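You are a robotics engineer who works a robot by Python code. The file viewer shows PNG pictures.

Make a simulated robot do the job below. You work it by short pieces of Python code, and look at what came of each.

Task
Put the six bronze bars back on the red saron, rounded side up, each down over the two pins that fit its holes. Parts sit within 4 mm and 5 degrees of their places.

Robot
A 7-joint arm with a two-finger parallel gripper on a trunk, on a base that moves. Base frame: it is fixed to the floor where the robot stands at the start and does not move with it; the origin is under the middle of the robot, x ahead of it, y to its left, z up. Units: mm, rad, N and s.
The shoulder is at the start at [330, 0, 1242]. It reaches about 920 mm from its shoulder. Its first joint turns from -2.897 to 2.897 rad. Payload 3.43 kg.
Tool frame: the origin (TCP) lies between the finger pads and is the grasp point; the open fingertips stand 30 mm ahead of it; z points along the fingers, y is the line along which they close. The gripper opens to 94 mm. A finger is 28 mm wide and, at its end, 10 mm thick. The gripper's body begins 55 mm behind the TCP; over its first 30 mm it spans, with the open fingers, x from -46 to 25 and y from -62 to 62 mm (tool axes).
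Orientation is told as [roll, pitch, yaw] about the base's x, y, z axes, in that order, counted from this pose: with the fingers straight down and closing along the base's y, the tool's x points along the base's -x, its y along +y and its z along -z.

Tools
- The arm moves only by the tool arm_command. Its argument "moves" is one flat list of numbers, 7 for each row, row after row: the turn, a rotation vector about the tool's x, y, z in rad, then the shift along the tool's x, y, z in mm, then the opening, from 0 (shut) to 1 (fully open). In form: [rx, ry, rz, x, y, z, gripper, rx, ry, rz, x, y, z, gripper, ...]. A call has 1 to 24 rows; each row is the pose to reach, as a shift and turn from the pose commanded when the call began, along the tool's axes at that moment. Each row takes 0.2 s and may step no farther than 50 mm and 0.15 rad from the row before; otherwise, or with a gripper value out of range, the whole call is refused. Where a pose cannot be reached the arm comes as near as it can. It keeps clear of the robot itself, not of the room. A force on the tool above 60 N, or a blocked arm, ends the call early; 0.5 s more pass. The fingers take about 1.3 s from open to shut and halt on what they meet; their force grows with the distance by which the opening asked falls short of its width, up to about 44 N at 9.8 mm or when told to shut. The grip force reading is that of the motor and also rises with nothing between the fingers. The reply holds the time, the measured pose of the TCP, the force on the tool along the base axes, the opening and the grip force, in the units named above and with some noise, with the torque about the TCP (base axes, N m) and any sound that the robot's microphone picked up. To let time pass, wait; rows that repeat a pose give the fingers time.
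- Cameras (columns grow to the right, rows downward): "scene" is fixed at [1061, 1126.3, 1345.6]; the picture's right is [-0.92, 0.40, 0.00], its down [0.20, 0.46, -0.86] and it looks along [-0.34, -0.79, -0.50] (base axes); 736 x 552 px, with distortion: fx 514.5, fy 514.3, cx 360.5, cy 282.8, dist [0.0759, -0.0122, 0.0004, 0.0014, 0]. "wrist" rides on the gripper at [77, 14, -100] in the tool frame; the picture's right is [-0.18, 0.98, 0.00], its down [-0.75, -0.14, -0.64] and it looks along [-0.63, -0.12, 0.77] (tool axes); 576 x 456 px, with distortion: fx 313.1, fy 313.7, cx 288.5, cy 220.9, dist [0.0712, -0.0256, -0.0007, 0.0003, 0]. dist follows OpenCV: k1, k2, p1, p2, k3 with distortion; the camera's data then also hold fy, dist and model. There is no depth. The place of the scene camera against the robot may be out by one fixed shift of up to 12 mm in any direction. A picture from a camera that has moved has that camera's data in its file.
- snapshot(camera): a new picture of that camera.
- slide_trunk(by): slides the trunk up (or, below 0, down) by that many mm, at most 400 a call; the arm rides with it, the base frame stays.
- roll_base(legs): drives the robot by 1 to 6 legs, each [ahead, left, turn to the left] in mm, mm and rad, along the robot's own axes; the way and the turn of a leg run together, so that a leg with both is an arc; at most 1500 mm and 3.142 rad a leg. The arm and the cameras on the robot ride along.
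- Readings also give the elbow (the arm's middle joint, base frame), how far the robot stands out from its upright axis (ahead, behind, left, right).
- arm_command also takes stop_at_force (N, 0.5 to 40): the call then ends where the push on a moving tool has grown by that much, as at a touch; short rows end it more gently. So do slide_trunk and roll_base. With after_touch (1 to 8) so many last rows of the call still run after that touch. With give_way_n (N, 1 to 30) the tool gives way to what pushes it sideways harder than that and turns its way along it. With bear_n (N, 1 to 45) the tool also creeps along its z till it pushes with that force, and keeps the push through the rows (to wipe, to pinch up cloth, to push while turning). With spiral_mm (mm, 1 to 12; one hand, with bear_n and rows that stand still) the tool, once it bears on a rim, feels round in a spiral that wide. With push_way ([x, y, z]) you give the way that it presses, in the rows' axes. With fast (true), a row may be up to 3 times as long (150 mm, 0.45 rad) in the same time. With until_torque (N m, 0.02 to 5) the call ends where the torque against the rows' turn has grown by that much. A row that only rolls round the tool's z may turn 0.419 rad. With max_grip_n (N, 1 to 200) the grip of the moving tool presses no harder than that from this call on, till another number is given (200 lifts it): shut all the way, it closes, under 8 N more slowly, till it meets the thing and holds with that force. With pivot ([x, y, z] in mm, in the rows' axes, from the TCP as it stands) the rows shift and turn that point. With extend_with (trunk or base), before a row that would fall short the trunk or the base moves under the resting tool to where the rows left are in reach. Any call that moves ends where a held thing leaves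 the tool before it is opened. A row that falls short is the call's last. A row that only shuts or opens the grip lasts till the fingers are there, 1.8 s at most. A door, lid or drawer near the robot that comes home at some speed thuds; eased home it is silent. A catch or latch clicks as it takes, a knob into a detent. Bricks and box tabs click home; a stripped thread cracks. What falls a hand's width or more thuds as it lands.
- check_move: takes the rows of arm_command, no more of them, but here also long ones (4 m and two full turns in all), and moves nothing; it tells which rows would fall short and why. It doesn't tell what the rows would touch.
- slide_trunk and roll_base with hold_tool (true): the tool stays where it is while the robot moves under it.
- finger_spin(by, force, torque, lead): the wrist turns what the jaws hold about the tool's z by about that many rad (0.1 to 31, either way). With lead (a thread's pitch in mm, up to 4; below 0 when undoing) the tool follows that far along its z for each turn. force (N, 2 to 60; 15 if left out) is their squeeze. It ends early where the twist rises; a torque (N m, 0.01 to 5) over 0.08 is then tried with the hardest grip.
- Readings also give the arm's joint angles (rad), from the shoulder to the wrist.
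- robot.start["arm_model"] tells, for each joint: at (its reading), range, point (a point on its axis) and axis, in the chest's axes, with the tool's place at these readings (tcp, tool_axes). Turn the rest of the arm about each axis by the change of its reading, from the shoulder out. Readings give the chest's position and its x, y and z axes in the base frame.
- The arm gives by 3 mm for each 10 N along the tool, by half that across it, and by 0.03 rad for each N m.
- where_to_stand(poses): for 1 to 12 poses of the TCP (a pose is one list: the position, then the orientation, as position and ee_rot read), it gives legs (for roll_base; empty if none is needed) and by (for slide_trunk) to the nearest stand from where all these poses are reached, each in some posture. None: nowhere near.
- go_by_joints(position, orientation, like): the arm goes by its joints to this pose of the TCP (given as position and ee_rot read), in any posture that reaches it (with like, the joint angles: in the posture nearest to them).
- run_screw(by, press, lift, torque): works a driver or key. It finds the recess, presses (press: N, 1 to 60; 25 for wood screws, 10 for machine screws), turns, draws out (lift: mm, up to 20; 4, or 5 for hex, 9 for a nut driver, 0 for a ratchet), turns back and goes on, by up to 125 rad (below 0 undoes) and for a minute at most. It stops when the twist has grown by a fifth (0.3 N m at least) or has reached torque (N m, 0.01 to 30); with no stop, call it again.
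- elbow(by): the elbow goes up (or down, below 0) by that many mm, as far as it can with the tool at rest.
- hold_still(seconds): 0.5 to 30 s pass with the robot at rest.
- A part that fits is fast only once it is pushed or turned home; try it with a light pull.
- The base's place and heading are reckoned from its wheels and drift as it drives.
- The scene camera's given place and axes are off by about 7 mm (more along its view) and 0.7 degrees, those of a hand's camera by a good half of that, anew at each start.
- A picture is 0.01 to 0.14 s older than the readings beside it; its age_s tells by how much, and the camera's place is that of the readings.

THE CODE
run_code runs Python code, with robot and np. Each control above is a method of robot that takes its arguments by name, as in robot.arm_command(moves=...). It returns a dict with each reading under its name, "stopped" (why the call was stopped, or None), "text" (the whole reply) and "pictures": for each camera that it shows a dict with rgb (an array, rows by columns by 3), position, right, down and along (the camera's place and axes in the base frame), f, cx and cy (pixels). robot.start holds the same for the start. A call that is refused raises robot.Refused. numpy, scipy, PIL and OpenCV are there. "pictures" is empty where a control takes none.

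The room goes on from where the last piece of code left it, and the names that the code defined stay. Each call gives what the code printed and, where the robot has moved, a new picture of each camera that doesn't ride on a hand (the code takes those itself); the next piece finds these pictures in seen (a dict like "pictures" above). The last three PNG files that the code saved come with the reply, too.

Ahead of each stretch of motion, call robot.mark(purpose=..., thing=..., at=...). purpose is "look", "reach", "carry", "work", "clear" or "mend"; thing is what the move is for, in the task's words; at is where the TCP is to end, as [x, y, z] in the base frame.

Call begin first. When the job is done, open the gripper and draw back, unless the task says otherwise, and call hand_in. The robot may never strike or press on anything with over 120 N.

Request:
begin()

```text
The code runs in /workdir/runs/start0.
time_s: 0.0
position: [527.8, 388.2, 1115.2]
ee_rot: [0.0, -0.002, 0.002]
wrist_force: [0.3, 0.5, 0.0]
wrist_torque: [0.01, 0.0, -0.03]
opening: 94.2
gripper_force: 0.1
joint angles: [-0.199, 1.555, -1.34, 1.803, -1.532, 1.799, -1.138]
elbow: [687.9, 110.9, 1247.1]
trunk travel left (down, up): [-437.0, 173.0]
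robot x, y, heading: [-2.7, 0.4, -0.001]
stands out: [756.0, 450.0, 463.0, 290.0]
chest position: [330.1, 0.3, 1240.7]
chest axes: [[1.0, 0.0, -0.0002], [0.0, 1.0, -0.0001], [0.0002, 0.0001, 1.0]]
at 0 s; pictures: scene
```

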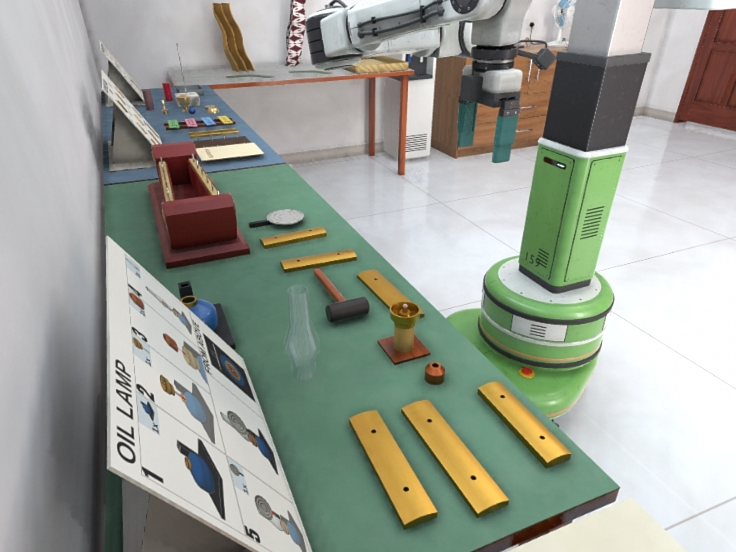

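```python
import numpy as np, cv2, json
from PIL import Image
s=robot.start
for k,v in s.items():
    if k!='pictures': print(k, v)
for c,p in s['pictures'].items():
    print(c,{k:v for k,v in p.items() if k!='rgb'})
r=robot.snapshot(camera='wrist')
print(r['text'])
w=r['pictures']['wrist']
print({k:v for k,v in w.items() if k!='rgb'})
Image.fromarray(w['rgb']).resize((1152,912),Image.LANCZOS).save('w0.png')
sc=s['pictures']['scene']
Image.fromarray(sc['rgb']).resize((1472,1104),Image.LANCZOS).save('s0.png')
Image.fromarray(sc['rgb']).crop((130,120,390,300)).resize((1300,900),Image.LANCZOS).save('s0c.png')
```

```text
stopped None
text time_s: 0.0
position: [527.8, 388.2, 1115.2]
ee_rot: [0.0, -0.002, 0.002]
wrist_force: [0.3, 0.5, 0.0]
wrist_torque: [0.01, 0.0, -0.03]
opening: 94.2
gripper_force: 0.1
joint angles: [-0.199, 1.555, -1.34, 1.803, -1.532, 1.799, -1.138]
elbow: [687.9, 110.9, 1247.1]
trunk travel left (down, up): [-437.0, 173.0]
robot x, y, heading: [-2.7, 0.4, -0.001]
stands out: [756.0, 450.0, 463.0, 290.0]
chest position: [330.1, 0.3, 1240.7]
chest axes: [[1.0, 0.0, -0.0002], [0.0, 1.0, -0.0001], [0.0002, 0.0001, 1.0]]
time_s 0.0
position [527.8, 388.2, 1115.2]
ee_rot [0.0, -0.002, 0.002]
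wrist_force [0.3, 0.5, 0.0]
wrist_torque [0.01, 0.0, -0.03]
opening 94.2
gripper_force 0.1
joint angles [-0.199, 1.555, -1.34, 1.803, -1.532, 1.799, -1.138]
elbow [687.9, 110.9, 1247.1]
trunk travel left (down, up) [-437.0, 173.0]
robot x, y, heading [-2.7, 0.4, -0.001]
stands out [756.0, 450.0, 463.0, 290.0]
chest position [330.1, 0.3, 1240.7]
chest axes [[1.0, 0.0, -0.0002], [0.0, 1.0, -0.0001], [0.0002, 0.0001, 1.0]]
arm_model {'at': [-0.19809, 1.55491, -1.34006, 1.80345, -1.53222, 1.79874, -1.13795], 'range': [[-2.86234, 2.86234], [-1.15192, 2.16421], [-2.56563, 2.56563], [0.03491, 2.56563], [-2.86234, 2.86234], [-2.00713, 2.00713], [-3.00197, 3.00197]], 'point': [[-0.3, -0.1, 100.3], [-0.2, -0.1, 0.3], [108.9, 21.8, -1.5], [356.4, 108.7, 3.1], [347.5, 217.2, 28.3], [197.4, 387.9, 78.9], [197.3, 387.9, 8.9]], 'axis': [[0.0002, 0.0001, -1.0], [0.1968, -0.9804, -0.0001], [0.9803, 0.1968, -0.0156], [0.0599, -0.2213, 0.9734], [-0.409, 0.8841, 0.2262], [-0.9076, -0.4199, 0.0001], [-0.0002, 0.0002, -1.0]], 'slides': [False, False, False, False, False, False, False], 'tcp': [197.3, 387.9, -126.1], 'tool_axes': [[-1.0, -0.0006, 0.0002], [-0.0006, 1.0, 0.0002], [-0.0002, 0.0002, -1.0]]}
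scene {'position': array([1061. , 1126.3, 1345.6]), 'right': array([-0.9185,  0.3954,  0.    ]), 'down': array([ 0.1985,  0.461 , -0.8649]), 'along': array([-0.342 , -0.7944, -0.5019]), 'f': 514.5, 'cx': 360.5, 'cy': 282.8, 'fy': 514.3, 'dist': array([ 0.0759, -0.0122,  0.0004,  0.0014,  0.    ]), 'model': 'radial', 'age_s': 0.081}
wrist {'position': array([ 449.6,  402. , 1213. ]), 'right': array([ 1.830e-01,  9.831e-01, -2.000e-04]), 'down': array([ 0.7551, -0.1404,  0.6403]), 'along': array([ 0.6295, -0.1174, -0.7682]), 'f': 313.1, 'cx': 288.5, 'cy': 220.9, 'fy': 313.7, 'dist': array([ 0.0712, -0.0256, -0.0007,  0.0003,  0.    ]), 'model': 'radial', 'age_s': 0.093}
taken
{'position': array([ 449.6,  402. , 1213. ]), 'right': array([ 1.830e-01,  9.831e-01, -2.000e-04]), 'down': array([ 0.7551, -0.1404,  0.6403]), 'along': array([ 0.6295, -0.1174, -0.7682]), 'f': 313.1, 'cx': 288.5, 'cy': 220.9, 'fy': 313.7, 'dist': array([ 0.0712, -0.0256, -0.0007,  0.0003,  0.    ]), 'model': 'radial', 'age_s': 0.093}
at 0 s; pictures: w0.png, s0.png, s0c.png
```

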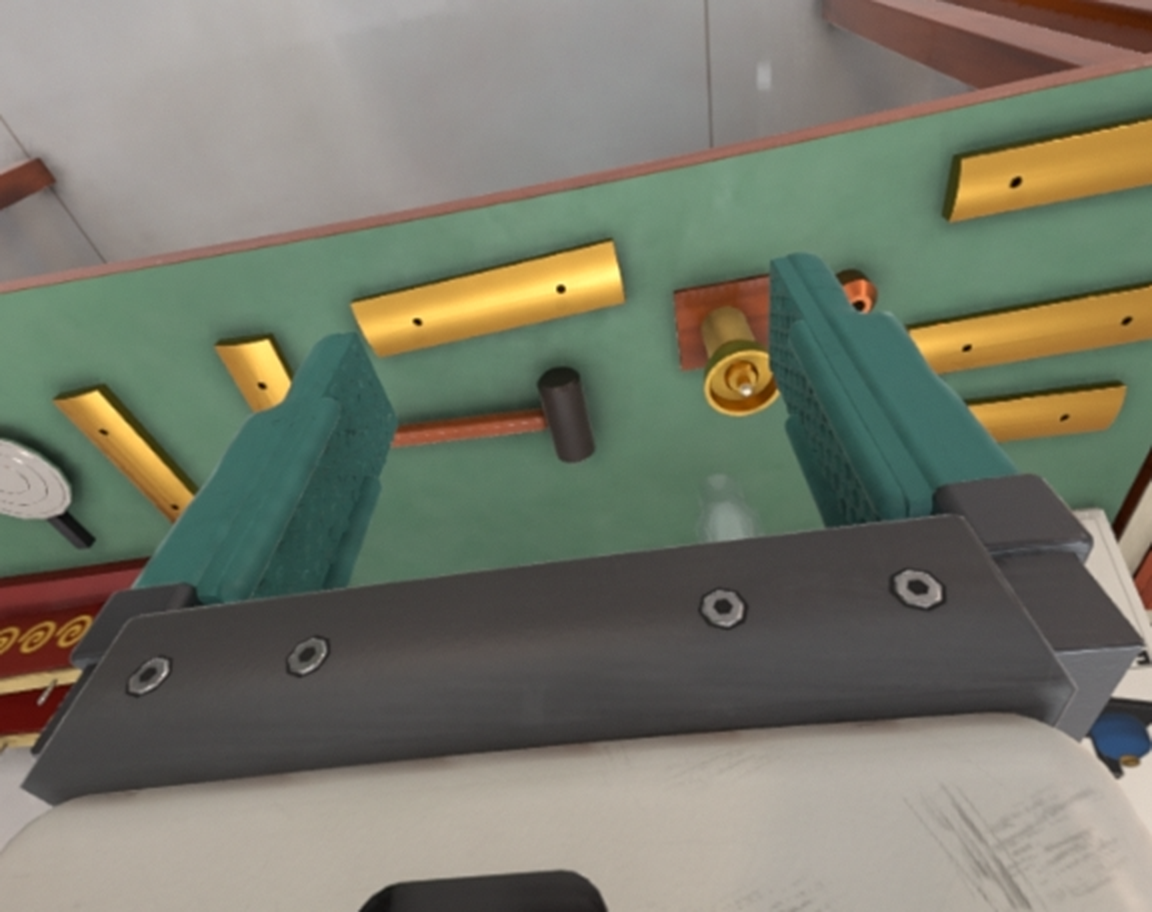

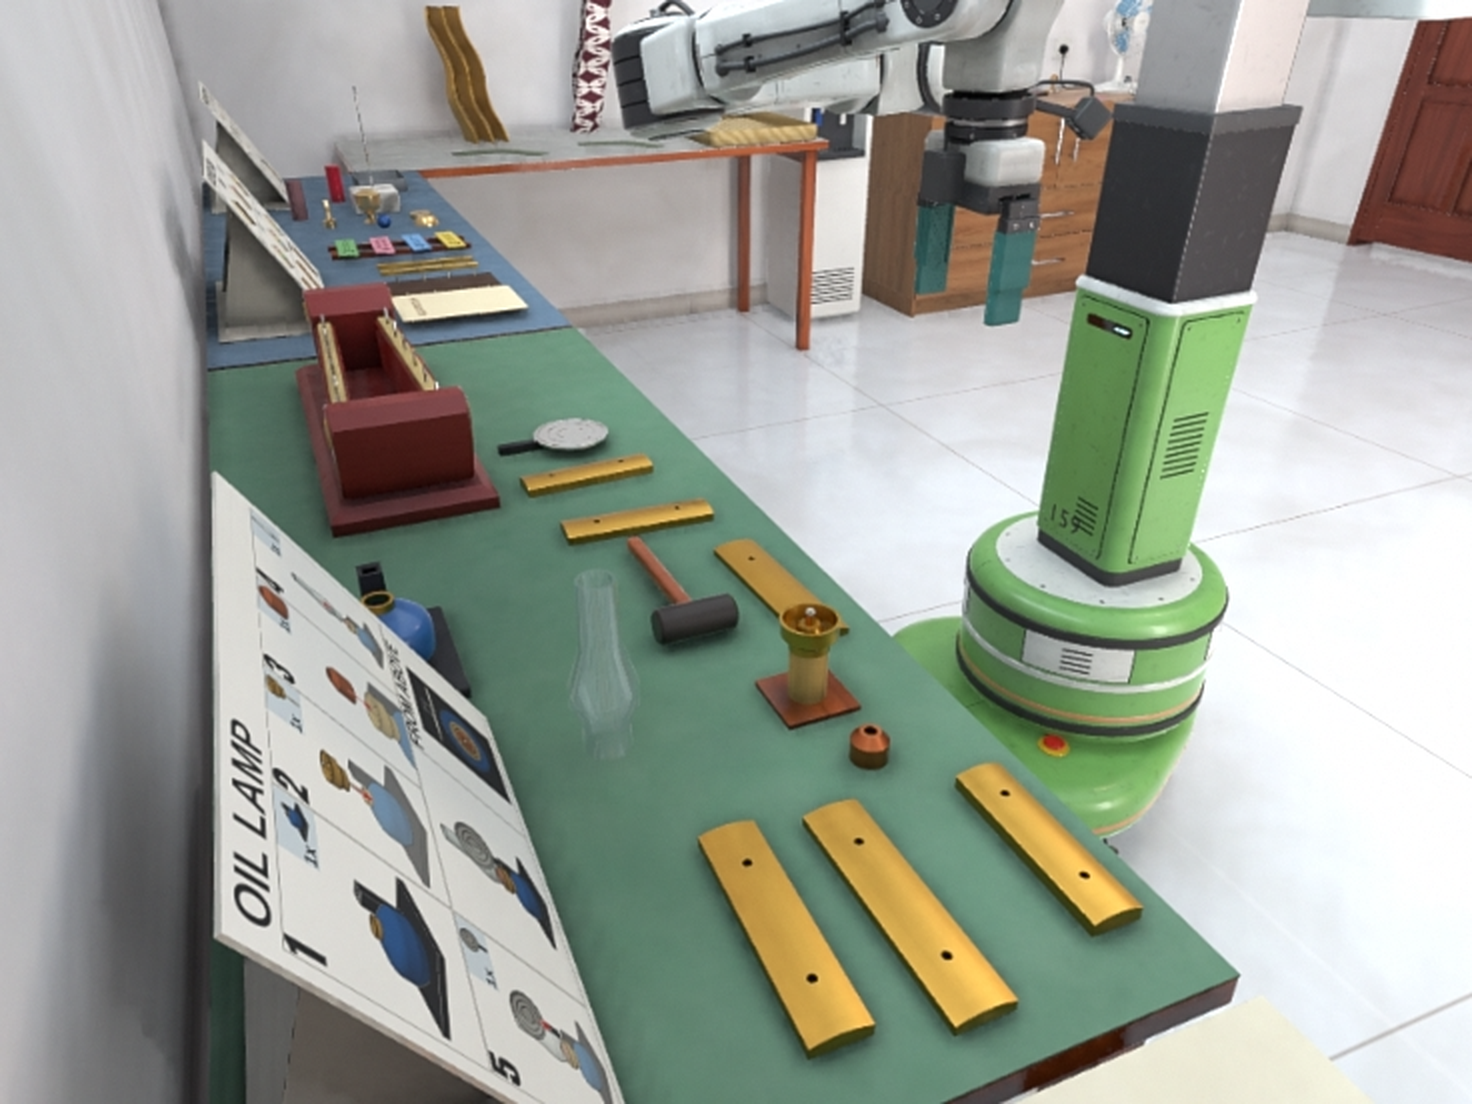

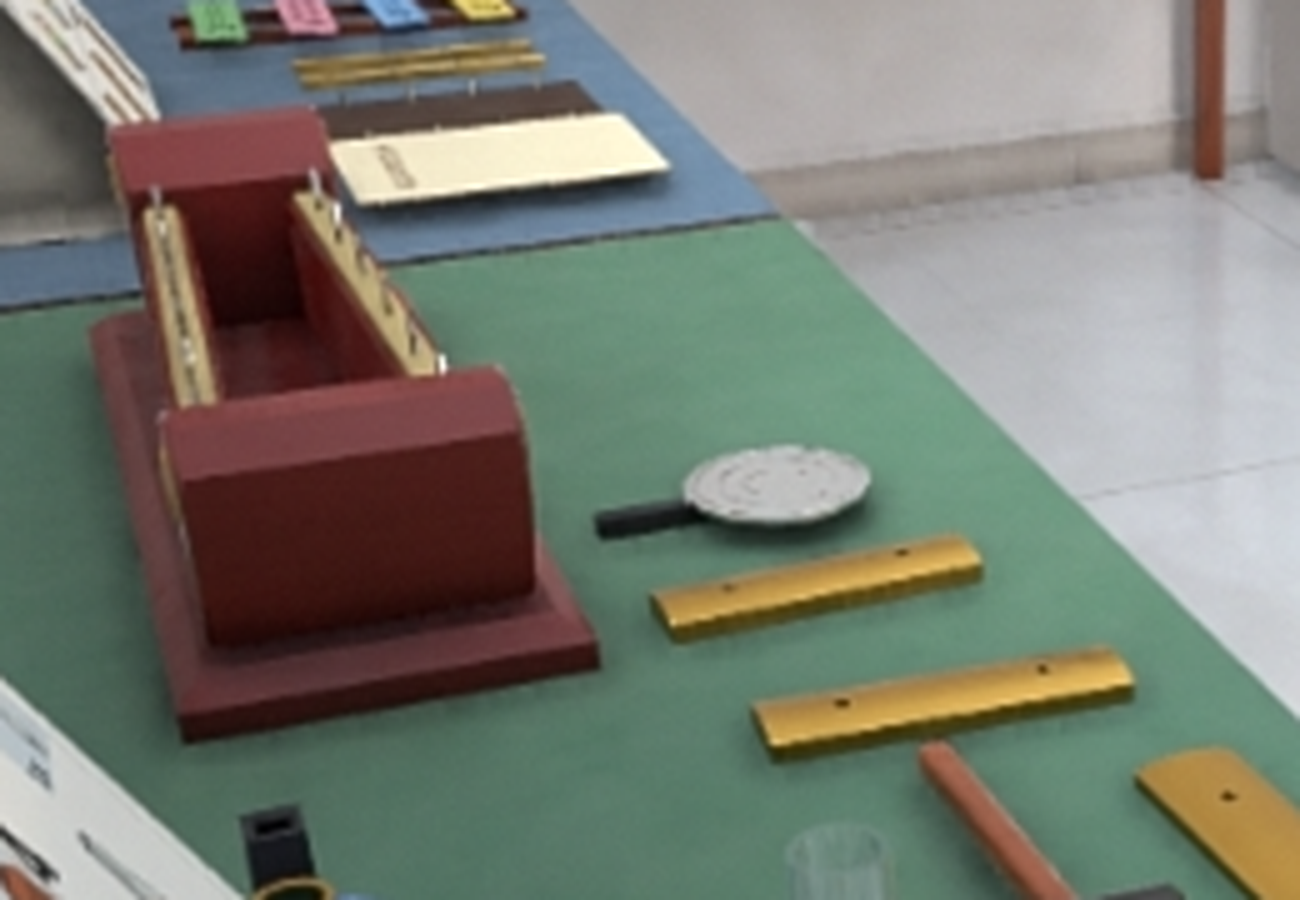

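```python
from scipy.spatial.transform import Rotation as Rot
from scipy.optimize import least_squares
np.set_printoptions(precision=2,suppress=True,linewidth=160)
def camR(c):
    M=np.array([c['right'],c['down'],c['along']],float).T
    U,_,Vt=np.linalg.svd(M); return U@Vt
def Kmat(c): return np.array([[c['f'],0,c['cx']],[0,c['fy'],c['cy']],[0,0,1.]])
def ray(c,uv):
    p=cv2.undistortPointsIter(np.array([[uv]],float),Kmat(c),np.array(c['dist'],float),None,None,(3,50,1e-9))[0,0]
    d=camR(c)@np.array([p[0],p[1],1]); return np.array(c['position'],float),d/np.linalg.norm(d)
def proj(c,P):
    P=np.atleast_2d(np.array(P,float)); q=(P-c['position'])@camR(c)
    uv,_=cv2.projectPoints(q,np.zeros(3),np.zeros(3),Kmat(c),np.array(c['dist'],float)); return uv[:,0]
def onz(c,uv,z):
    o,d=ray(c,uv); return o+d*(z-o[2])/d[2]
def tri(obs):
    A=np.zeros((3,3));b=np.zeros(3)
    rs=[ray(c,uv) for c,uv in obs]
    for o,d in rs:
        M=np.eye(3)-np.outer(d,d);A+=M;b+=M@o
    P=np.linalg.solve(A,b)
    return P,[float(np.linalg.norm(np.cross(P-o,d))) for o,d in rs]
def dark(c,uv,r=4):
    g=c['rgb'].astype(float)[:,:,0]
    u,v=int(round(uv[0])),int(round(uv[1]))
    for it in range(2):
        p=g[v-r:v+r+1,u-r:u+r+1]; bg=np.median(p); wt=np.clip(bg-p-0.25*(bg-p.min()),0,None)
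        yy,xx=np.mgrid[v-r:v+r+1,u-r:u+r+1]
        cu,cv_=(wt*xx).sum()/wt.sum(),(wt*yy).sum()/wt.sum()
        u,v=int(round(cu)),int(round(cv_))
    return np.array([cu,cv_])
def crop(c,box,k,name,pts=None,grid=None):
    im=Image.fromarray(c['rgb']).crop(box); im=im.resize((im.width*k,im.height*k),Image.BICUBIC)
    a=np.array(im)
    if grid:
        for u in range((box[0]//grid+1)*grid,box[2],grid):
            x=int((u-box[0]+.5)*k); cv2.line(a,(x,0),(x,8),(0,255,255),1); cv2.putText(a,str(u),(x-12,22),0,0.4,(0,255,255),1)
        for v in range((box[1]//grid+1)*grid,box[3],grid):
            y=int((v-box[1]+.5)*k); cv2.line(a,(0,y),(8,y),(0,255,255),1); cv2.putText(a,str(v),(10,y+4),0,0.4,(0,255,255),1)
    if pts is not None:
        for p in pts:
            x,y=int((p[0]-box[0]+.5)*k),int((p[1]-box[1]+.5)*k)
            if abs(x)<1e5 and abs(y)<1e5: cv2.drawMarker(a,(x,y),(0,255,255),cv2.MARKER_CROSS,7,1)
    Image.fromarray(a).save(name)
w0=w; s0=sc
pairs={'C1':((376,279),(208.5,160.5)),'F1':((502,396),(508,91)),'E1':((429,420),(483,174)),'E2':((473,477),(563,160)),'D2':((406,489),(532,208.5)),'B1':((338,253),(131,192)),'A1':((310,230),(51.5,215.5)),'A2':((275.5,237),(87.5,253))}
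for k,(a,b) in pairs.items():
    a=dark(s0,a,3);b=dark(w0,b,3)
    print(k,a,b,*tri([(s0,a),(w0,b)]))
```

```text
C1 [375.16 278.82] [208.37 160.53] [651.36 246.12 795.67] [4.531659305650622, 4.531659305650768]
F1 [502.06 396.14] [507.54  90.7 ] [628.5  653.6  793.96] [7.3144712194447905, 7.314471219444802]
E1 [429.01 420.23] [483.01 173.78] [753.24 650.54 790.2 ] [6.329773571071229, 6.329773571071158]
E2 [472.92 477.39] [562.93 160.  ] [751.75 758.86 788.88] [6.826221073075262, 6.826221073075529]
D2 [405.62 488.69] [531.8 208.4] [838.93 740.63 789.34] [5.958761983072378, 5.958761983072325]
B1 [337.75 249.  ] [130.47 192.54] [681.4  110.42 808.25] [0.4790070658286739, 0.4790070658285473]
A1 [308.24 226.11] [ 51.3  215.67] [703.52 -37.91 807.98] [2.8188362273978957, 2.818836227398061]
A2 [274.6 232.8] [ 86.98 253.21] [792.94 -33.66 807.27] [2.5423018994328936, 2.542301899432831]
at 0 s; pictures: none, as the robot has not moved
```

```python
zt=785
for n,uv in {'base near L':(166.5,267.5),'base near R':(249.5,253),'base far L':(148,187),'table corner near':(619,488),'table far':(286,163),'table far L':(104,186),'glass base':(304,374),'burner':(404,349),'cap':(434,378),'mallet head':(347,312),'mallet end':(317,272),'reflector':(286,219),'blue lamp':(203,325)}.items():
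    print(n,onz(s0,uv,zt))
for n,uvs in {'A':[(308.2,226.1),(274.6,232.8)],'B':[(337.75,249),(298,260)],'D':[(373,431),(405.6,488.7)],'E':[(429,420.2),(472.9,477.4)],'F':[(502,396),(542,437)]}.items():
    P=[onz(s0,dark(s0,u,3),795) for u in uvs]; print(n,P,np.linalg.norm(P[0]-P[1]))
P=[onz(w0,dark(w0,u,3),795) for u in [(208,160),(280,144)]];print('C',P,np.linalg.norm(P[0]-P[1]))
for z in (860,870,880,890):
    print(z,[onz(s0,u,z) for u in [(161,161),(193,158),(218,195),(170,199)]], onz(w0,(22,350),z))
crop(s0,(140,130,260,275),8,'a.png',grid=10)
crop(s0,(250,215,370,285),10,'b.png',grid=10)
crop(w0,(0,150,160,400),5,'c.png',grid=20)
```

```text
base near L [1055.64    1.47  785.  ]
base near R [867.67   2.3  785.  ]
base far L [1054.62 -574.89  785.  ]
table corner near [583.52 843.02 785.  ]
table far [ 585.67 -655.99  785.  ]
table far L [1177.87 -633.38  785.  ]
glass base [884.38 478.85 785.  ]
burner [700.71 484.44 785.  ]
cap [691.4  572.46 785.  ]
mallet head [749.03 334.12 785.  ]
mallet end [749.82 155.74 785.  ]
reflector [ 729.03 -163.77  785.  ]
blue lamp [1015.58  267.19  785.  ]
A [array([ 701.24, -100.96,  795.  ]), array([773.22, -95.52, 795.  ])] 72.17716585715085
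B [array([668.51,  78.41, 795.  ]), array([775.11,  87.33, 795.  ])] 106.9753703589829
D [array([834.95, 646.63, 795.  ]), array([837.25, 749.1 , 795.  ])] 102.49308257919162
E [array([751.84, 659.62, 795.  ]), array([750.06, 767.34, 795.  ])] 107.7328314945316
F [array([623.49, 658.93, 795.  ]), array([623.49, 747.08, 795.  ])] 88.15044059889871
C [array([655.56, 242.19, 795.  ]), array([648.92, 352.36, 795.  ])] 110.36598417477545
860 [array([1001.49, -580.54,  860.  ]), array([ 906.46, -577.83,  860.  ]), array([ 893.04, -215.3 ,  860.  ]), array([1010.99, -231.95,  860.  ])] [ 984.22 -269.04  860.  ]
870 [array([1002.71, -545.39,  870.  ]), array([ 909.65, -542.74,  870.  ]), array([ 896.49, -187.67,  870.  ]), array([1012.02, -203.98,  870.  ])] [ 969.07 -250.03  870.  ]
880 [array([1003.94, -510.25,  880.  ]), array([ 912.83, -507.65,  880.  ]), array([ 899.95, -160.05,  880.  ]), array([1013.05, -176.01,  880.  ])] [ 953.93 -231.02  880.  ]
890 [array([1005.16, -475.1 ,  890.  ]), array([ 916.01, -472.55,  890.  ]), array([ 903.41, -132.42,  890.  ]), array([1014.08, -148.04,  890.  ])] [ 938.78 -212.01  890.  ]
at 0 s; pictures: a.png, b.png, c.png
```

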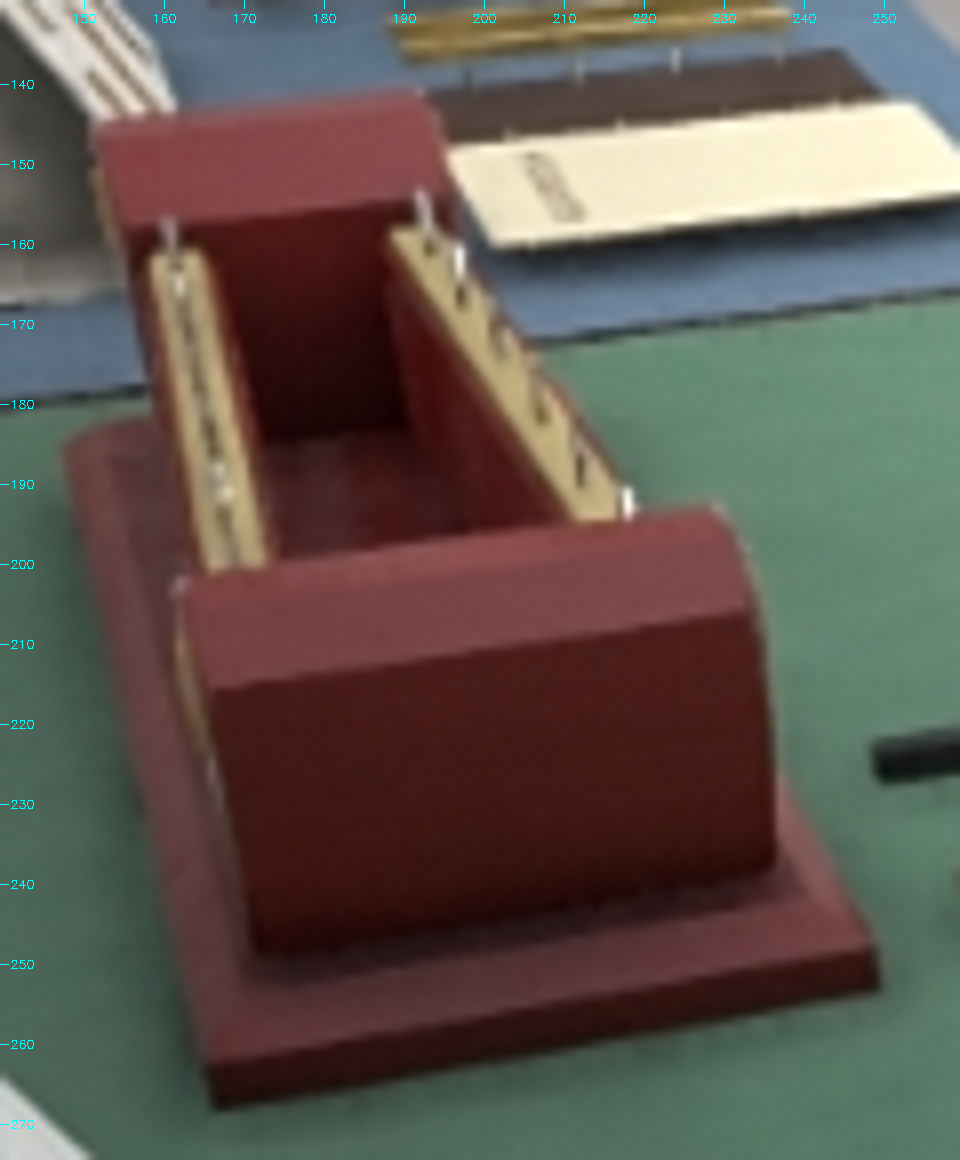

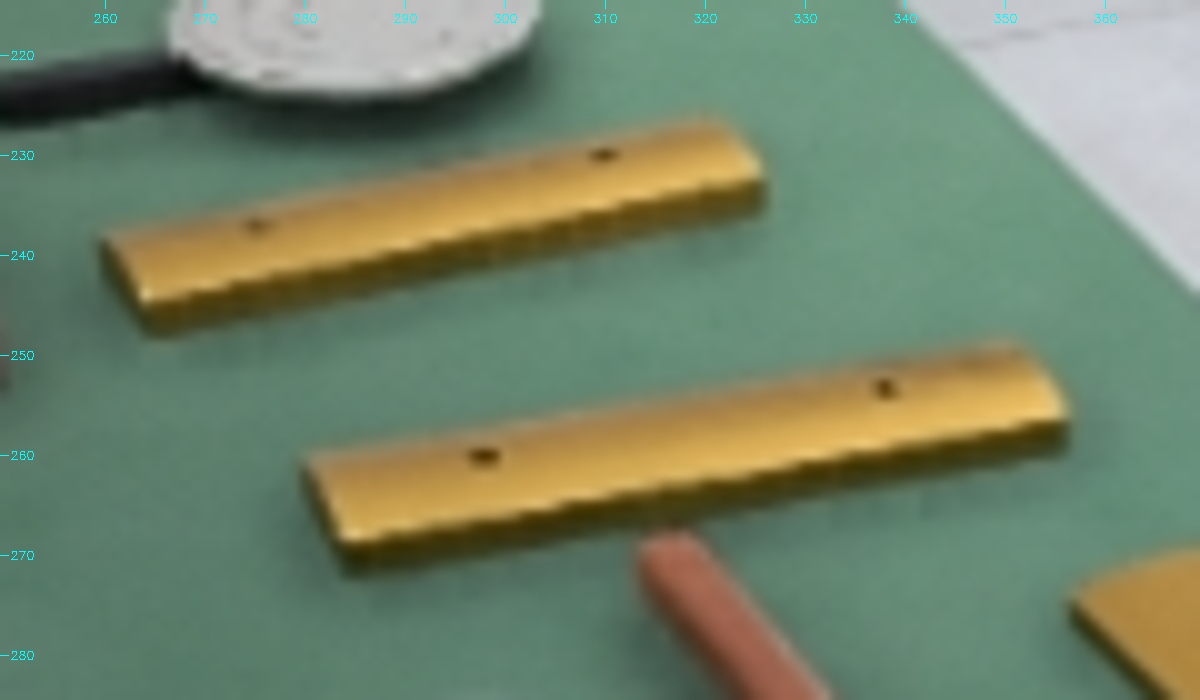

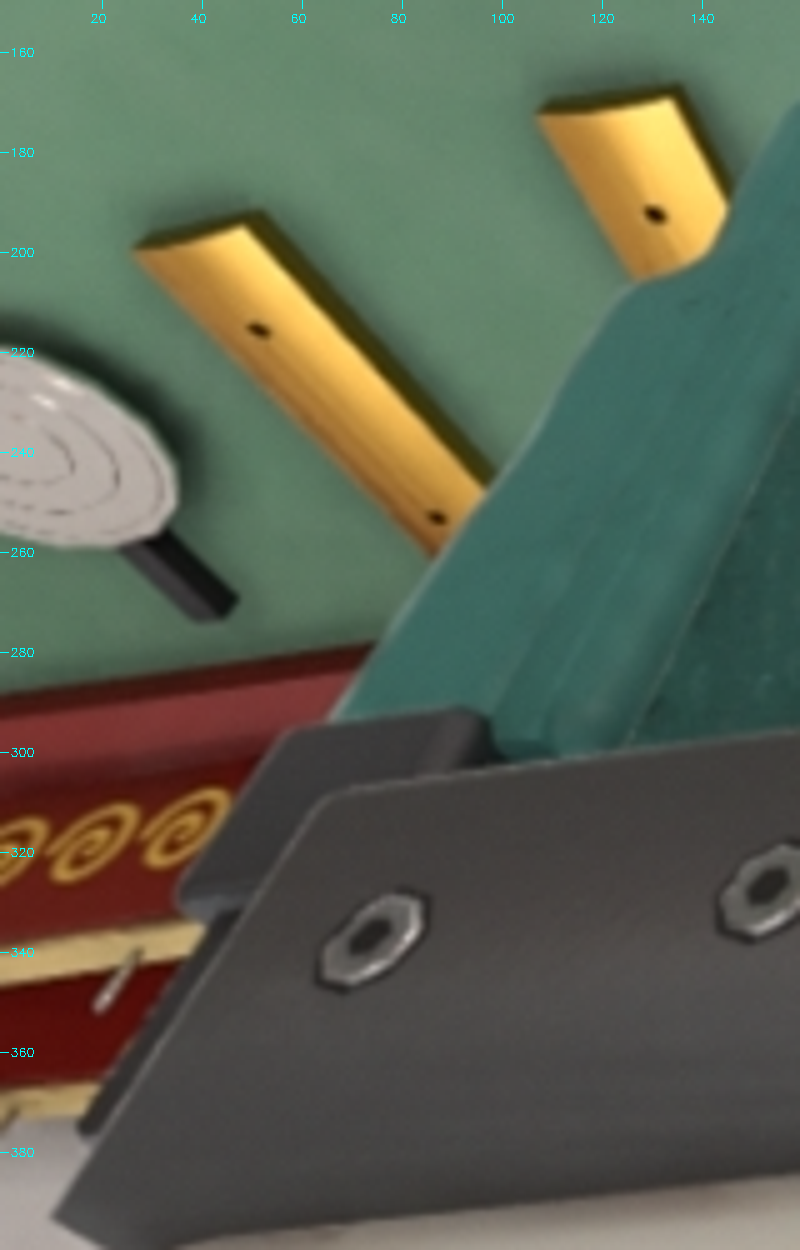

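```python
S={'A1':(310,230),'A2':(275.3,237),'B1':(338,253.3),'B2':(298,260.2),'C1':(375.2,278.8),'D1':(373,431),'D2':(405.6,488.7),'E1':(429,420.2),'E2':(472.9,477.4),'F1':(502,396),'F2':(542,437)}
W={'A1':(51.3,215.7),'A2':(87,253.2),'B1':(130.5,192.5),'C1':(208.4,160.5),'C2':(280,144),'D2':(531.8,208.4),'E1':(483,173.8),'E2':(562.9,160),'F1':(507.5,90.7)}
S={k:dark(s0,v,2 if k[0] in 'ABC' else 3) for k,v in S.items()}
S['A1']=np.array([309.9,230.]);S['A2']=np.array([275.3,237.]);S['B1']=np.array([338,253.3]);S['B2']=np.array([298,260.2])
W={k:dark(w0,v,3) for k,v in W.items()}
def adj(c,dp,dr):
    R=Rot.from_rotvec(dr).as_matrix()@camR(c); d=dict(c); d['position']=np.array(c['position'])+dp; d['right'],d['down'],d['along']=R.T; return d
names=sorted(set(S)|set(W))
def res(x):
    cs=adj(s0,x[0:3],x[3:6]);cw=adj(w0,x[6:9],x[9:12]);z=x[12];P=x[13:].reshape(-1,2)
    r=[x[0:3]/7,x[3:6]/0.008,x[6:9]/2.5,x[9:12]/0.004]
    for n,p in zip(names,P):
        if n in S: r.append((proj(cs,[*p,z])[0]-S[n])/0.3)
        if n in W: r.append((proj(cw,[*p,z])[0]-W[n])/0.3)
    return np.concatenate(r)
x0=np.r_[np.zeros(12),795,np.concatenate([(onz(s0,S[n],795) if n in S else onz(w0,W[n],795))[:2] for n in names])]
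o=least_squares(res,x0,x_scale='jac');x=o.x
print(o.cost,x[:3],x[3:6]*57.3,x[6:9],x[9:12]*57.3,x[12])
H0={n:np.r_[p,x[12]] for n,p in zip(names,x[13:].reshape(-1,2))}
for b in 'ABCDEF':
    d=H0[b+'2']-H0[b+'1'];print(b,(H0[b+'1']+H0[b+'2'])/2,np.linalg.norm(d),np.degrees(np.arctan2(d[1],d[0])))
cs=adj(s0,x[0:3],x[3:6]);cw=adj(w0,x[6:9],x[9:12])
zt=x[12]-11
for n,uv in {'base near L':(166.5,267.5),'base near R':(249.5,253),'table corner near':(619,488),'table far':(286,163),'glass base':(304,374),'burner':(404,349),'cap':(434,378)}.items(): print(n,onz(cs,uv,zt))
pt=[(192,153.5),(197,160.3),(201.6,167),(206.5,175),(212,182.5),(218,190.5)]
for p in pt: print(p,*tri([(cs,p),(cw,(19.5,351))]))
for z in (885,895,905): print(z,[onz(cs,p,z)[:2] for p in pt])
print('legs',onz(cw,(24,88),0),onz(cw,(414,10),0))
print('base front',[onz(cs,(447,316),z) for z in (100,200)],[onz(cs,(550,418),z) for z in (50,100)])
print('C corners',[onz(cw,np.array(u)/2,x[12]-4) for u in [(352,303),(378,357),(624,302),(612,241)]])
print('sign',[onz(cs,u,zt) for u in [(243,358),(312,552)]])
```

```text
25.198586431556784 [ 4.69 -3.58 -2.4 ] [-0.   -0.61  0.21] [-0.6   0.46  0.31] [ 0.26 -0.16  0.05] 787.7605270134104
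A [760.12 -49.81 787.76] 93.02671003390192 2.887141279553433
B [741.87  96.8  787.76] 97.23908874970547 -2.789816871926495
C [656.97 298.08 787.76] 112.12485694065826 93.73635170162412
D [847.29 691.71 787.76] 103.24926909730685 88.88358157295237
E [761.81 707.   787.76] 108.23374690937622 91.13897669749036
F [636.2  698.54 787.76] 86.52664547559445 91.21920608391775
base near L [1070.4   -13.85  776.76]
base near R [881.15  -9.65 776.76]
table corner near [594.59 837.34 776.76]
table far [ 602.08 -663.96  776.76]
glass base [896.19 470.03 776.76]
burner [712.44 477.24 776.76]
cap [702.84 565.65 776.76]
(192, 153.5) [ 942.4  -215.29  932.19] [39.82227199216391, 39.82227199216358]
(197, 160.3) [ 937.14 -210.13  924.92] [30.30892744368256, 30.308927443682727]
(201.6, 167) [ 932.37 -204.95  917.74] [20.997371683971018, 20.997371683971163]
(206.5, 175) [ 927.57 -199.11  908.98] [10.029844244482733, 10.029844244482709]
(212, 182.5) [ 920.94 -190.16  901.97] [0.6851574790618358, 0.6851574790619823]
(218, 190.5) [ 913.29 -179.02  895.08] [12.207954720031465, 12.207954720031557]
885 [array([ 927.36, -529.29]), array([ 923.41, -452.62]), array([ 920.63, -382.72]), array([ 919.03, -305.99]), array([ 915.45, -238.46]), array([ 911.6 , -171.47])]
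895 [array([ 930.38, -493.24]), array([ 926.52, -418.24]), array([ 923.8 , -349.86]), array([ 922.23, -274.8 ]), array([ 918.73, -208.76]), array([ 914.96, -143.23])]
905 [array([ 933.4 , -457.18]), array([ 929.62, -383.86]), array([ 926.96, -317.01]), array([ 925.43, -243.62]), array([ 922.01, -179.05]), array([ 918.32, -114.98])]
legs [ 658.18 -601.07    0.  ] [667.05 772.62   0.  ]
base front [array([  16.97, -424.36,  100.  ]), array([ 101.33, -299.91,  200.  ])] [array([-18.16, 179.49,  50.  ]), array([ 23.75, 215.96, 100.  ])]
C corners [array([639.17, 198.6 , 783.76]), array([686.97, 199.27, 783.76]), array([674.98, 398.62, 783.76]), array([627.18, 396.52, 783.76])]
sign [array([980.42, 386.17, 776.76]), array([980.38, 766.87, 776.76])]
at 0 s; pictures: none, as the robot has not moved
```

```python
print(robot.where_to_stand(poses=[[657,298,810,0,0,-1.5],[742,97,810,0,0,3.1],[760,-50,810,0,0,3.1],[975,-125,915,0,0,3.14],[975,-400,915,0,0,3.14]])['text'])
LOG=[]  # wrist pictures
stand=0
def snap(tag,save=True,k=2):
    r=robot.snapshot(camera='wrist'); c=r['pictures']['wrist']; c['tag']=tag;c['stand']=stand; LOG.append(c)
    if save: crop(c,(0,0,576,456),k,tag+'.png',grid=50)
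    return c
w0['tag']='w0';w0['stand']=0;LOG.append(w0)
robot.mark(purpose='reach',thing='longest bronze bar',at=[657,298,810])
r=robot.roll_base(legs=[[120,-50,0]]);print(r['text'])
stand=1
w1=snap('w1');print({k:v for k,v in w1.items() if k!='rgb'})
```

```text
legs: [[150.0, -150.0, 0.0]]
by: 0.0
time_s: 1.6
position: [644.8, 339.0, 1115.2]
ee_rot: [0.0, 0.0, 0.002]
wrist_force: [0.1, 0.8, 0.4]
wrist_torque: [-0.04, -0.04, 0.01]
opening: 94.2
gripper_force: 0.1
joint angles: [-0.197, 1.555, -1.34, 1.803, -1.532, 1.798, -1.138]
elbow: [804.5, 62.6, 1246.7]
trunk travel left (down, up): [-437.0, 173.0]
robot x, y, heading: [117.5, -50.9, -0.001]
stands out: [755.0, 450.0, 463.0, 328.0]
chest position: [447.8, -48.8, 1242.1]
chest axes: [[1.0, -0.0003, 0.0002], [0.0003, 1.0, -0.0002], [-0.0002, 0.0002, 1.0]]
{'position': array([ 568.6,  353.1, 1214.2]), 'right': array([0.18, 0.98, 0.  ]), 'down': array([ 0.75, -0.14,  0.64]), 'along': array([ 0.63, -0.12, -0.77]), 'f': 313.1, 'cx': 288.5, 'cy': 220.9, 'fy': 313.7, 'dist': array([ 0.07, -0.03, -0.  ,  0.  ,  0.  ]), 'model': 'radial', 'age_s': 0.095, 'tag': 'w1', 'stand': 1}
at 2 s; pictures: scene, w1.png
```

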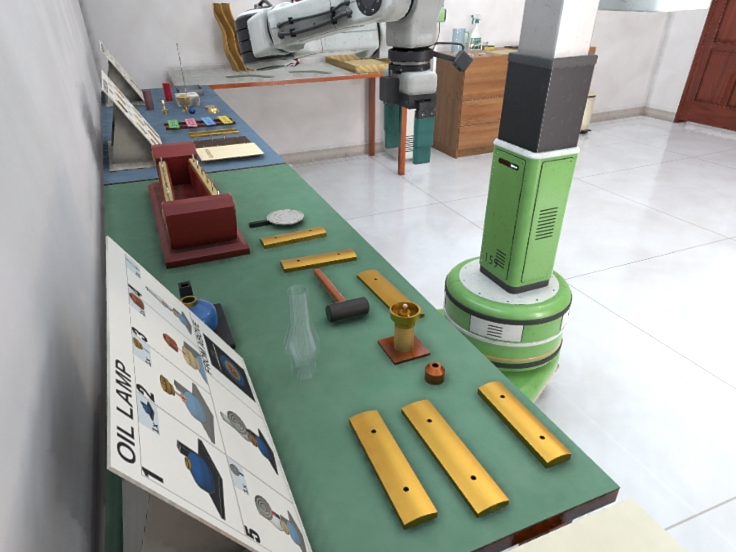

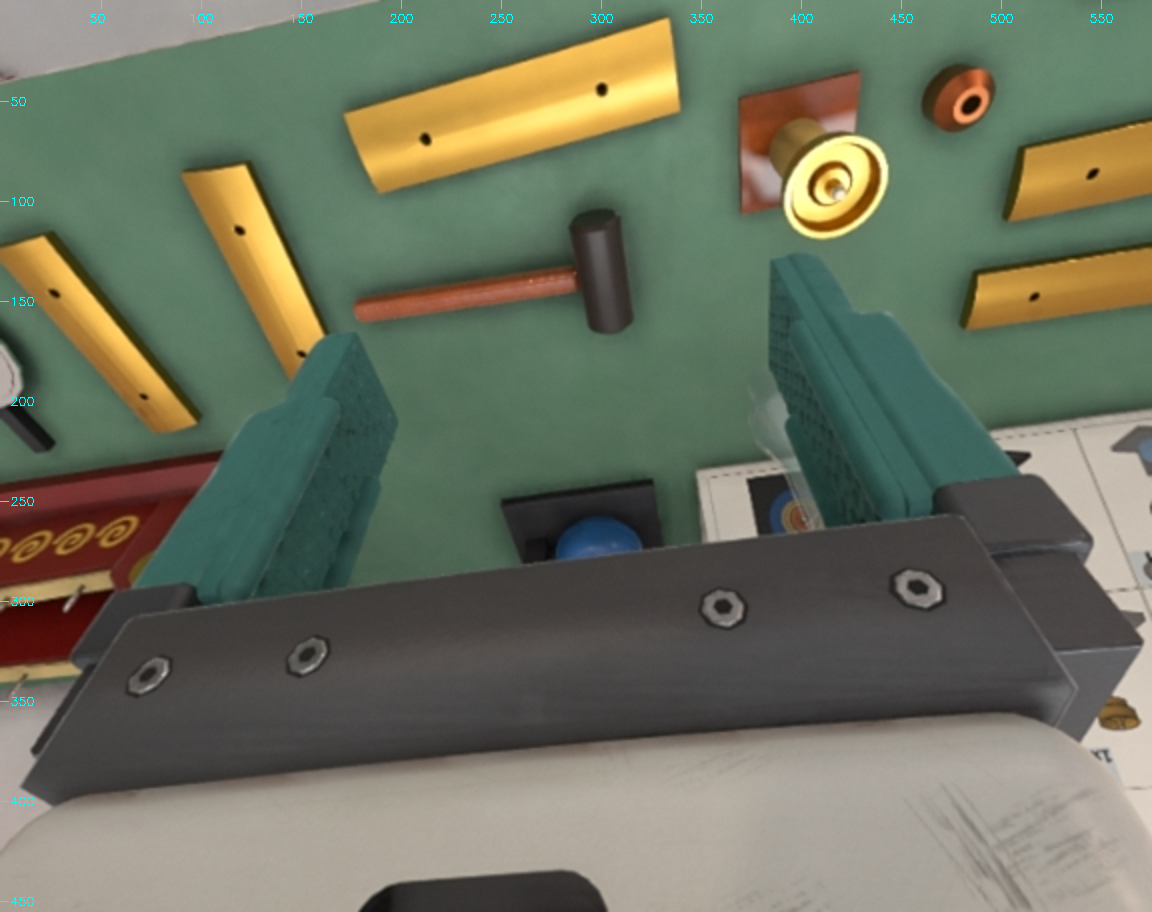

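```python
np.set_printoptions(precision=4,suppress=True,linewidth=160)
for i in range(4):
    r=robot.snapshot(camera='wrist');c=r['pictures']['wrist'];print(list(r.keys()),c['position'],c['right'],c['along'],c['age_s'],dark(c,(212,69)),dark(c,(300,44)),np.abs(c['rgb'].astype(float)-w1['rgb']).mean())
R0=np.diag([-1.,1,-1])
def Ryaw(a): return Rot.from_euler('z',a).as_matrix()@R0
def Ree(e): return Rot.from_euler('xyz',e).as_matrix()@R0
Rt0=Rot.from_matrix(np.array(s['arm_model']['tool_axes']).T).as_matrix()
Rm=Rt0.T@camR(w0);print(Rm.T)
def rows_for(p0,Ra,path):
    # path: list of (p,R,g) in base frame
    out=[]
    for p,R,g in path:
        out+=list(Rot.from_matrix(Ra.T@R).as_rotvec())+list(Ra.T@(np.array(p)-p0))+[float(g)]
    return [float(v) for v in out]
from scipy.ndimage import gaussian_filter1d
def plan(way,step=42,astep=0.13,smooth=22):
    # way: list of [x,y,z,yaw,g]; rounded corners, eased ends -> list of the same
    way=np.array(way,float)
    seg=np.maximum(np.linalg.norm(np.diff(way[:,:3],axis=0),axis=1),np.abs(np.diff(way[:,3]))*step/astep); seg=np.maximum(seg,1e-3)
    t=np.r_[0,np.cumsum(seg)]; n=max(int(t[-1]),20); tt=np.linspace(0,t[-1],n)
    Q=np.stack([np.interp(tt,t,way[:,i]) for i in range(5)],1)
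    if len(way)>2:
        m=min(n-1,4*smooth); E=np.vstack([2*Q[0]-Q[m:0:-1],Q,2*Q[-1]-Q[-2:-m-2:-1]]) if m<n-1 else np.vstack([2*Q[0]-Q[:0:-1],Q,2*Q[-1]-Q[-2::-1]])
        Q=gaussian_filter1d(E,min(smooth,m/4),axis=0,mode='nearest')[m:m+n]
    d=np.r_[0,np.cumsum(np.maximum(np.linalg.norm(np.diff(Q[:,:3],axis=0),axis=1)/step,np.abs(np.diff(Q[:,3]))/astep)+1e-9)]
    for N in range(1,200):
        v=np.minimum(1,np.minimum((np.arange(N)+1)/2.5,(N-np.arange(N))/3))
        if v.sum()>=d[-1]: break
    u=np.cumsum(v)/v.sum()*d[-1]
    P=np.stack([np.interp(u,d,Q[:,i]) for i in range(5)],1); P[-1]=way[-1]; P[:,4]=np.clip(P[:,4],0,1)
    return P
cur=np.array([645.3,339.0,1115.0,0.0,1.0])  # commanded pose
def brief(r): print({k:r.get(k) for k in ('stopped','time_s','position','ee_rot','wrist_force','wrist_torque','opening','gripper_force','joint angles','elbow','chest position')}); 
def mk(P,c): return rows_for(c[:3],Ryaw(c[3]),[(q[:3],Ryaw(q[3]),q[4]) for q in P])
def check(way,**k):
    P=plan([cur]+list(way),**k); print(len(P),'rows'); print(robot.check_move(moves=mk(P[:24],cur))['text'])
def go(way,step=42,smooth=22,astep=0.13,**kw):
    global cur,last
    P=plan([cur]+list(way),step=step,smooth=smooth,astep=astep)
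    assert len(P)<=24,len(P)
    r=robot.arm_command(moves=mk(P,cur),**kw); last=r
    cur=P[-1].copy(); print(r['text'].replace('\n','; ')); print('cmd',cur,'stopped',r['stopped'])
    return r
yC=np.radians(93.7-180)
check([[657,298,900,yC,0.8]])
```

```text
['stopped', 'text', 'taken', 'pictures'] [ 568.6  353.1 1214.2] [0.184  0.9829 0.0003] [ 0.6304 -0.1178 -0.7672] 0.095 [212.325   69.0445] [300.4112  44.2263] 7.364719125649772
['stopped', 'text', 'taken', 'pictures'] [ 568.6  353.1 1214.2] [0.184  0.9829 0.0003] [ 0.6304 -0.1178 -0.7672] 0.095 [212.3238  69.0407] [300.4014  44.2303] 6.017941083901884
['stopped', 'text', 'taken', 'pictures'] [ 568.6  353.1 1214.2] [0.184  0.9829 0.0003] [ 0.6304 -0.1178 -0.7672] 0.095 [212.3198  69.0359] [300.3986  44.2161] 4.49411397417154
['stopped', 'text', 'taken', 'pictures'] [ 568.6  353.1 1214.2] [0.184  0.9829 0.0003] [ 0.6304 -0.1178 -0.7672] 0.095 [212.3274  69.0271] [300.3999  44.2116] 0.9767883974983755
[[-0.1836  0.983   0.0004]
 [-0.755  -0.1408 -0.6405]
 [-0.6296 -0.1179  0.768 ]]
14 rows
every row is in reach
at 2 s; pictures: scene
```

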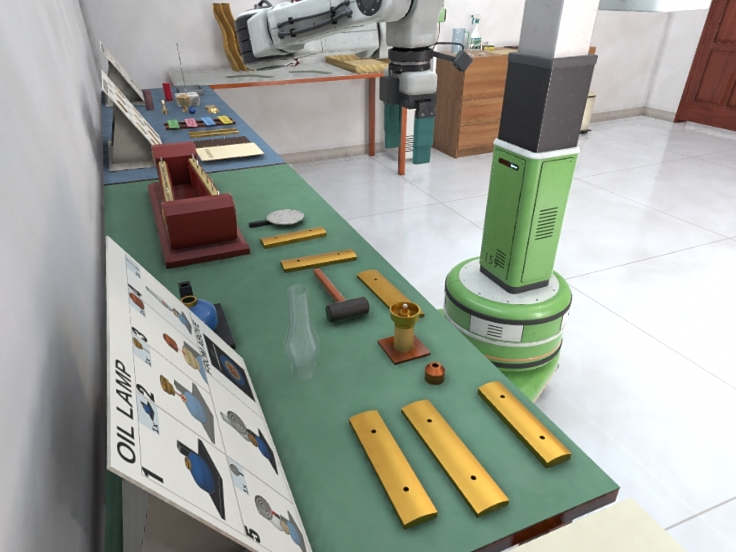

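```python
np.set_printoptions(precision=2,suppress=True,linewidth=160)
robot.mark(purpose='reach',thing='longest bronze bar',at=[657,298,810])
r=go([[657,298,890,yC,0.8]])
w2=snap('w2');print({k:v for k,v in w2.items() if k!='rgb'})
```

```text
time_s: 5.0; position: [656.8, 298.4, 888.4]; ee_rot: [-0.004, -0.002, -1.505]; wrist_force: [-0.1, 1.0, 0.4]; wrist_torque: [0.0, 0.02, -0.05]; opening: 74.3; gripper_force: 0.1; joint angles: [-0.038, 1.283, -1.733, 1.857, -1.89, 1.501, 0.295]; elbow: [799.5, 1.8, 1130.4]; joints allow a turn about the tool's z of: [2.967, -3.316]; trunk travel left (down, up): [-437.0, 173.0]; robot x, y, heading: [117.3, -50.8, -0.001]; stands out: [758.0, 450.0, 452.0, 328.0]; chest position: [447.9, -49.0, 1239.7]; chest axes: [[1.0, -0.0003, -0.0002], [0.0003, 1.0, -0.0001], [0.0002, 0.0001, 1.0]]
cmd [657.   298.   890.    -1.51   0.8 ] stopped None
{'position': array([668.4, 375.7, 989.2]), 'right': array([ 0.99, -0.12, -0.  ]), 'down': array([-0.09, -0.76,  0.64]), 'along': array([-0.08, -0.64, -0.77]), 'f': 313.1, 'cx': 288.5, 'cy': 220.9, 'fy': 313.7, 'dist': array([ 0.07, -0.03, -0.  ,  0.  ,  0.  ]), 'model': 'radial', 'age_s': 0.089, 'tag': 'w2', 'stand': 1}
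at 5 s; pictures: scene, w2.png
```

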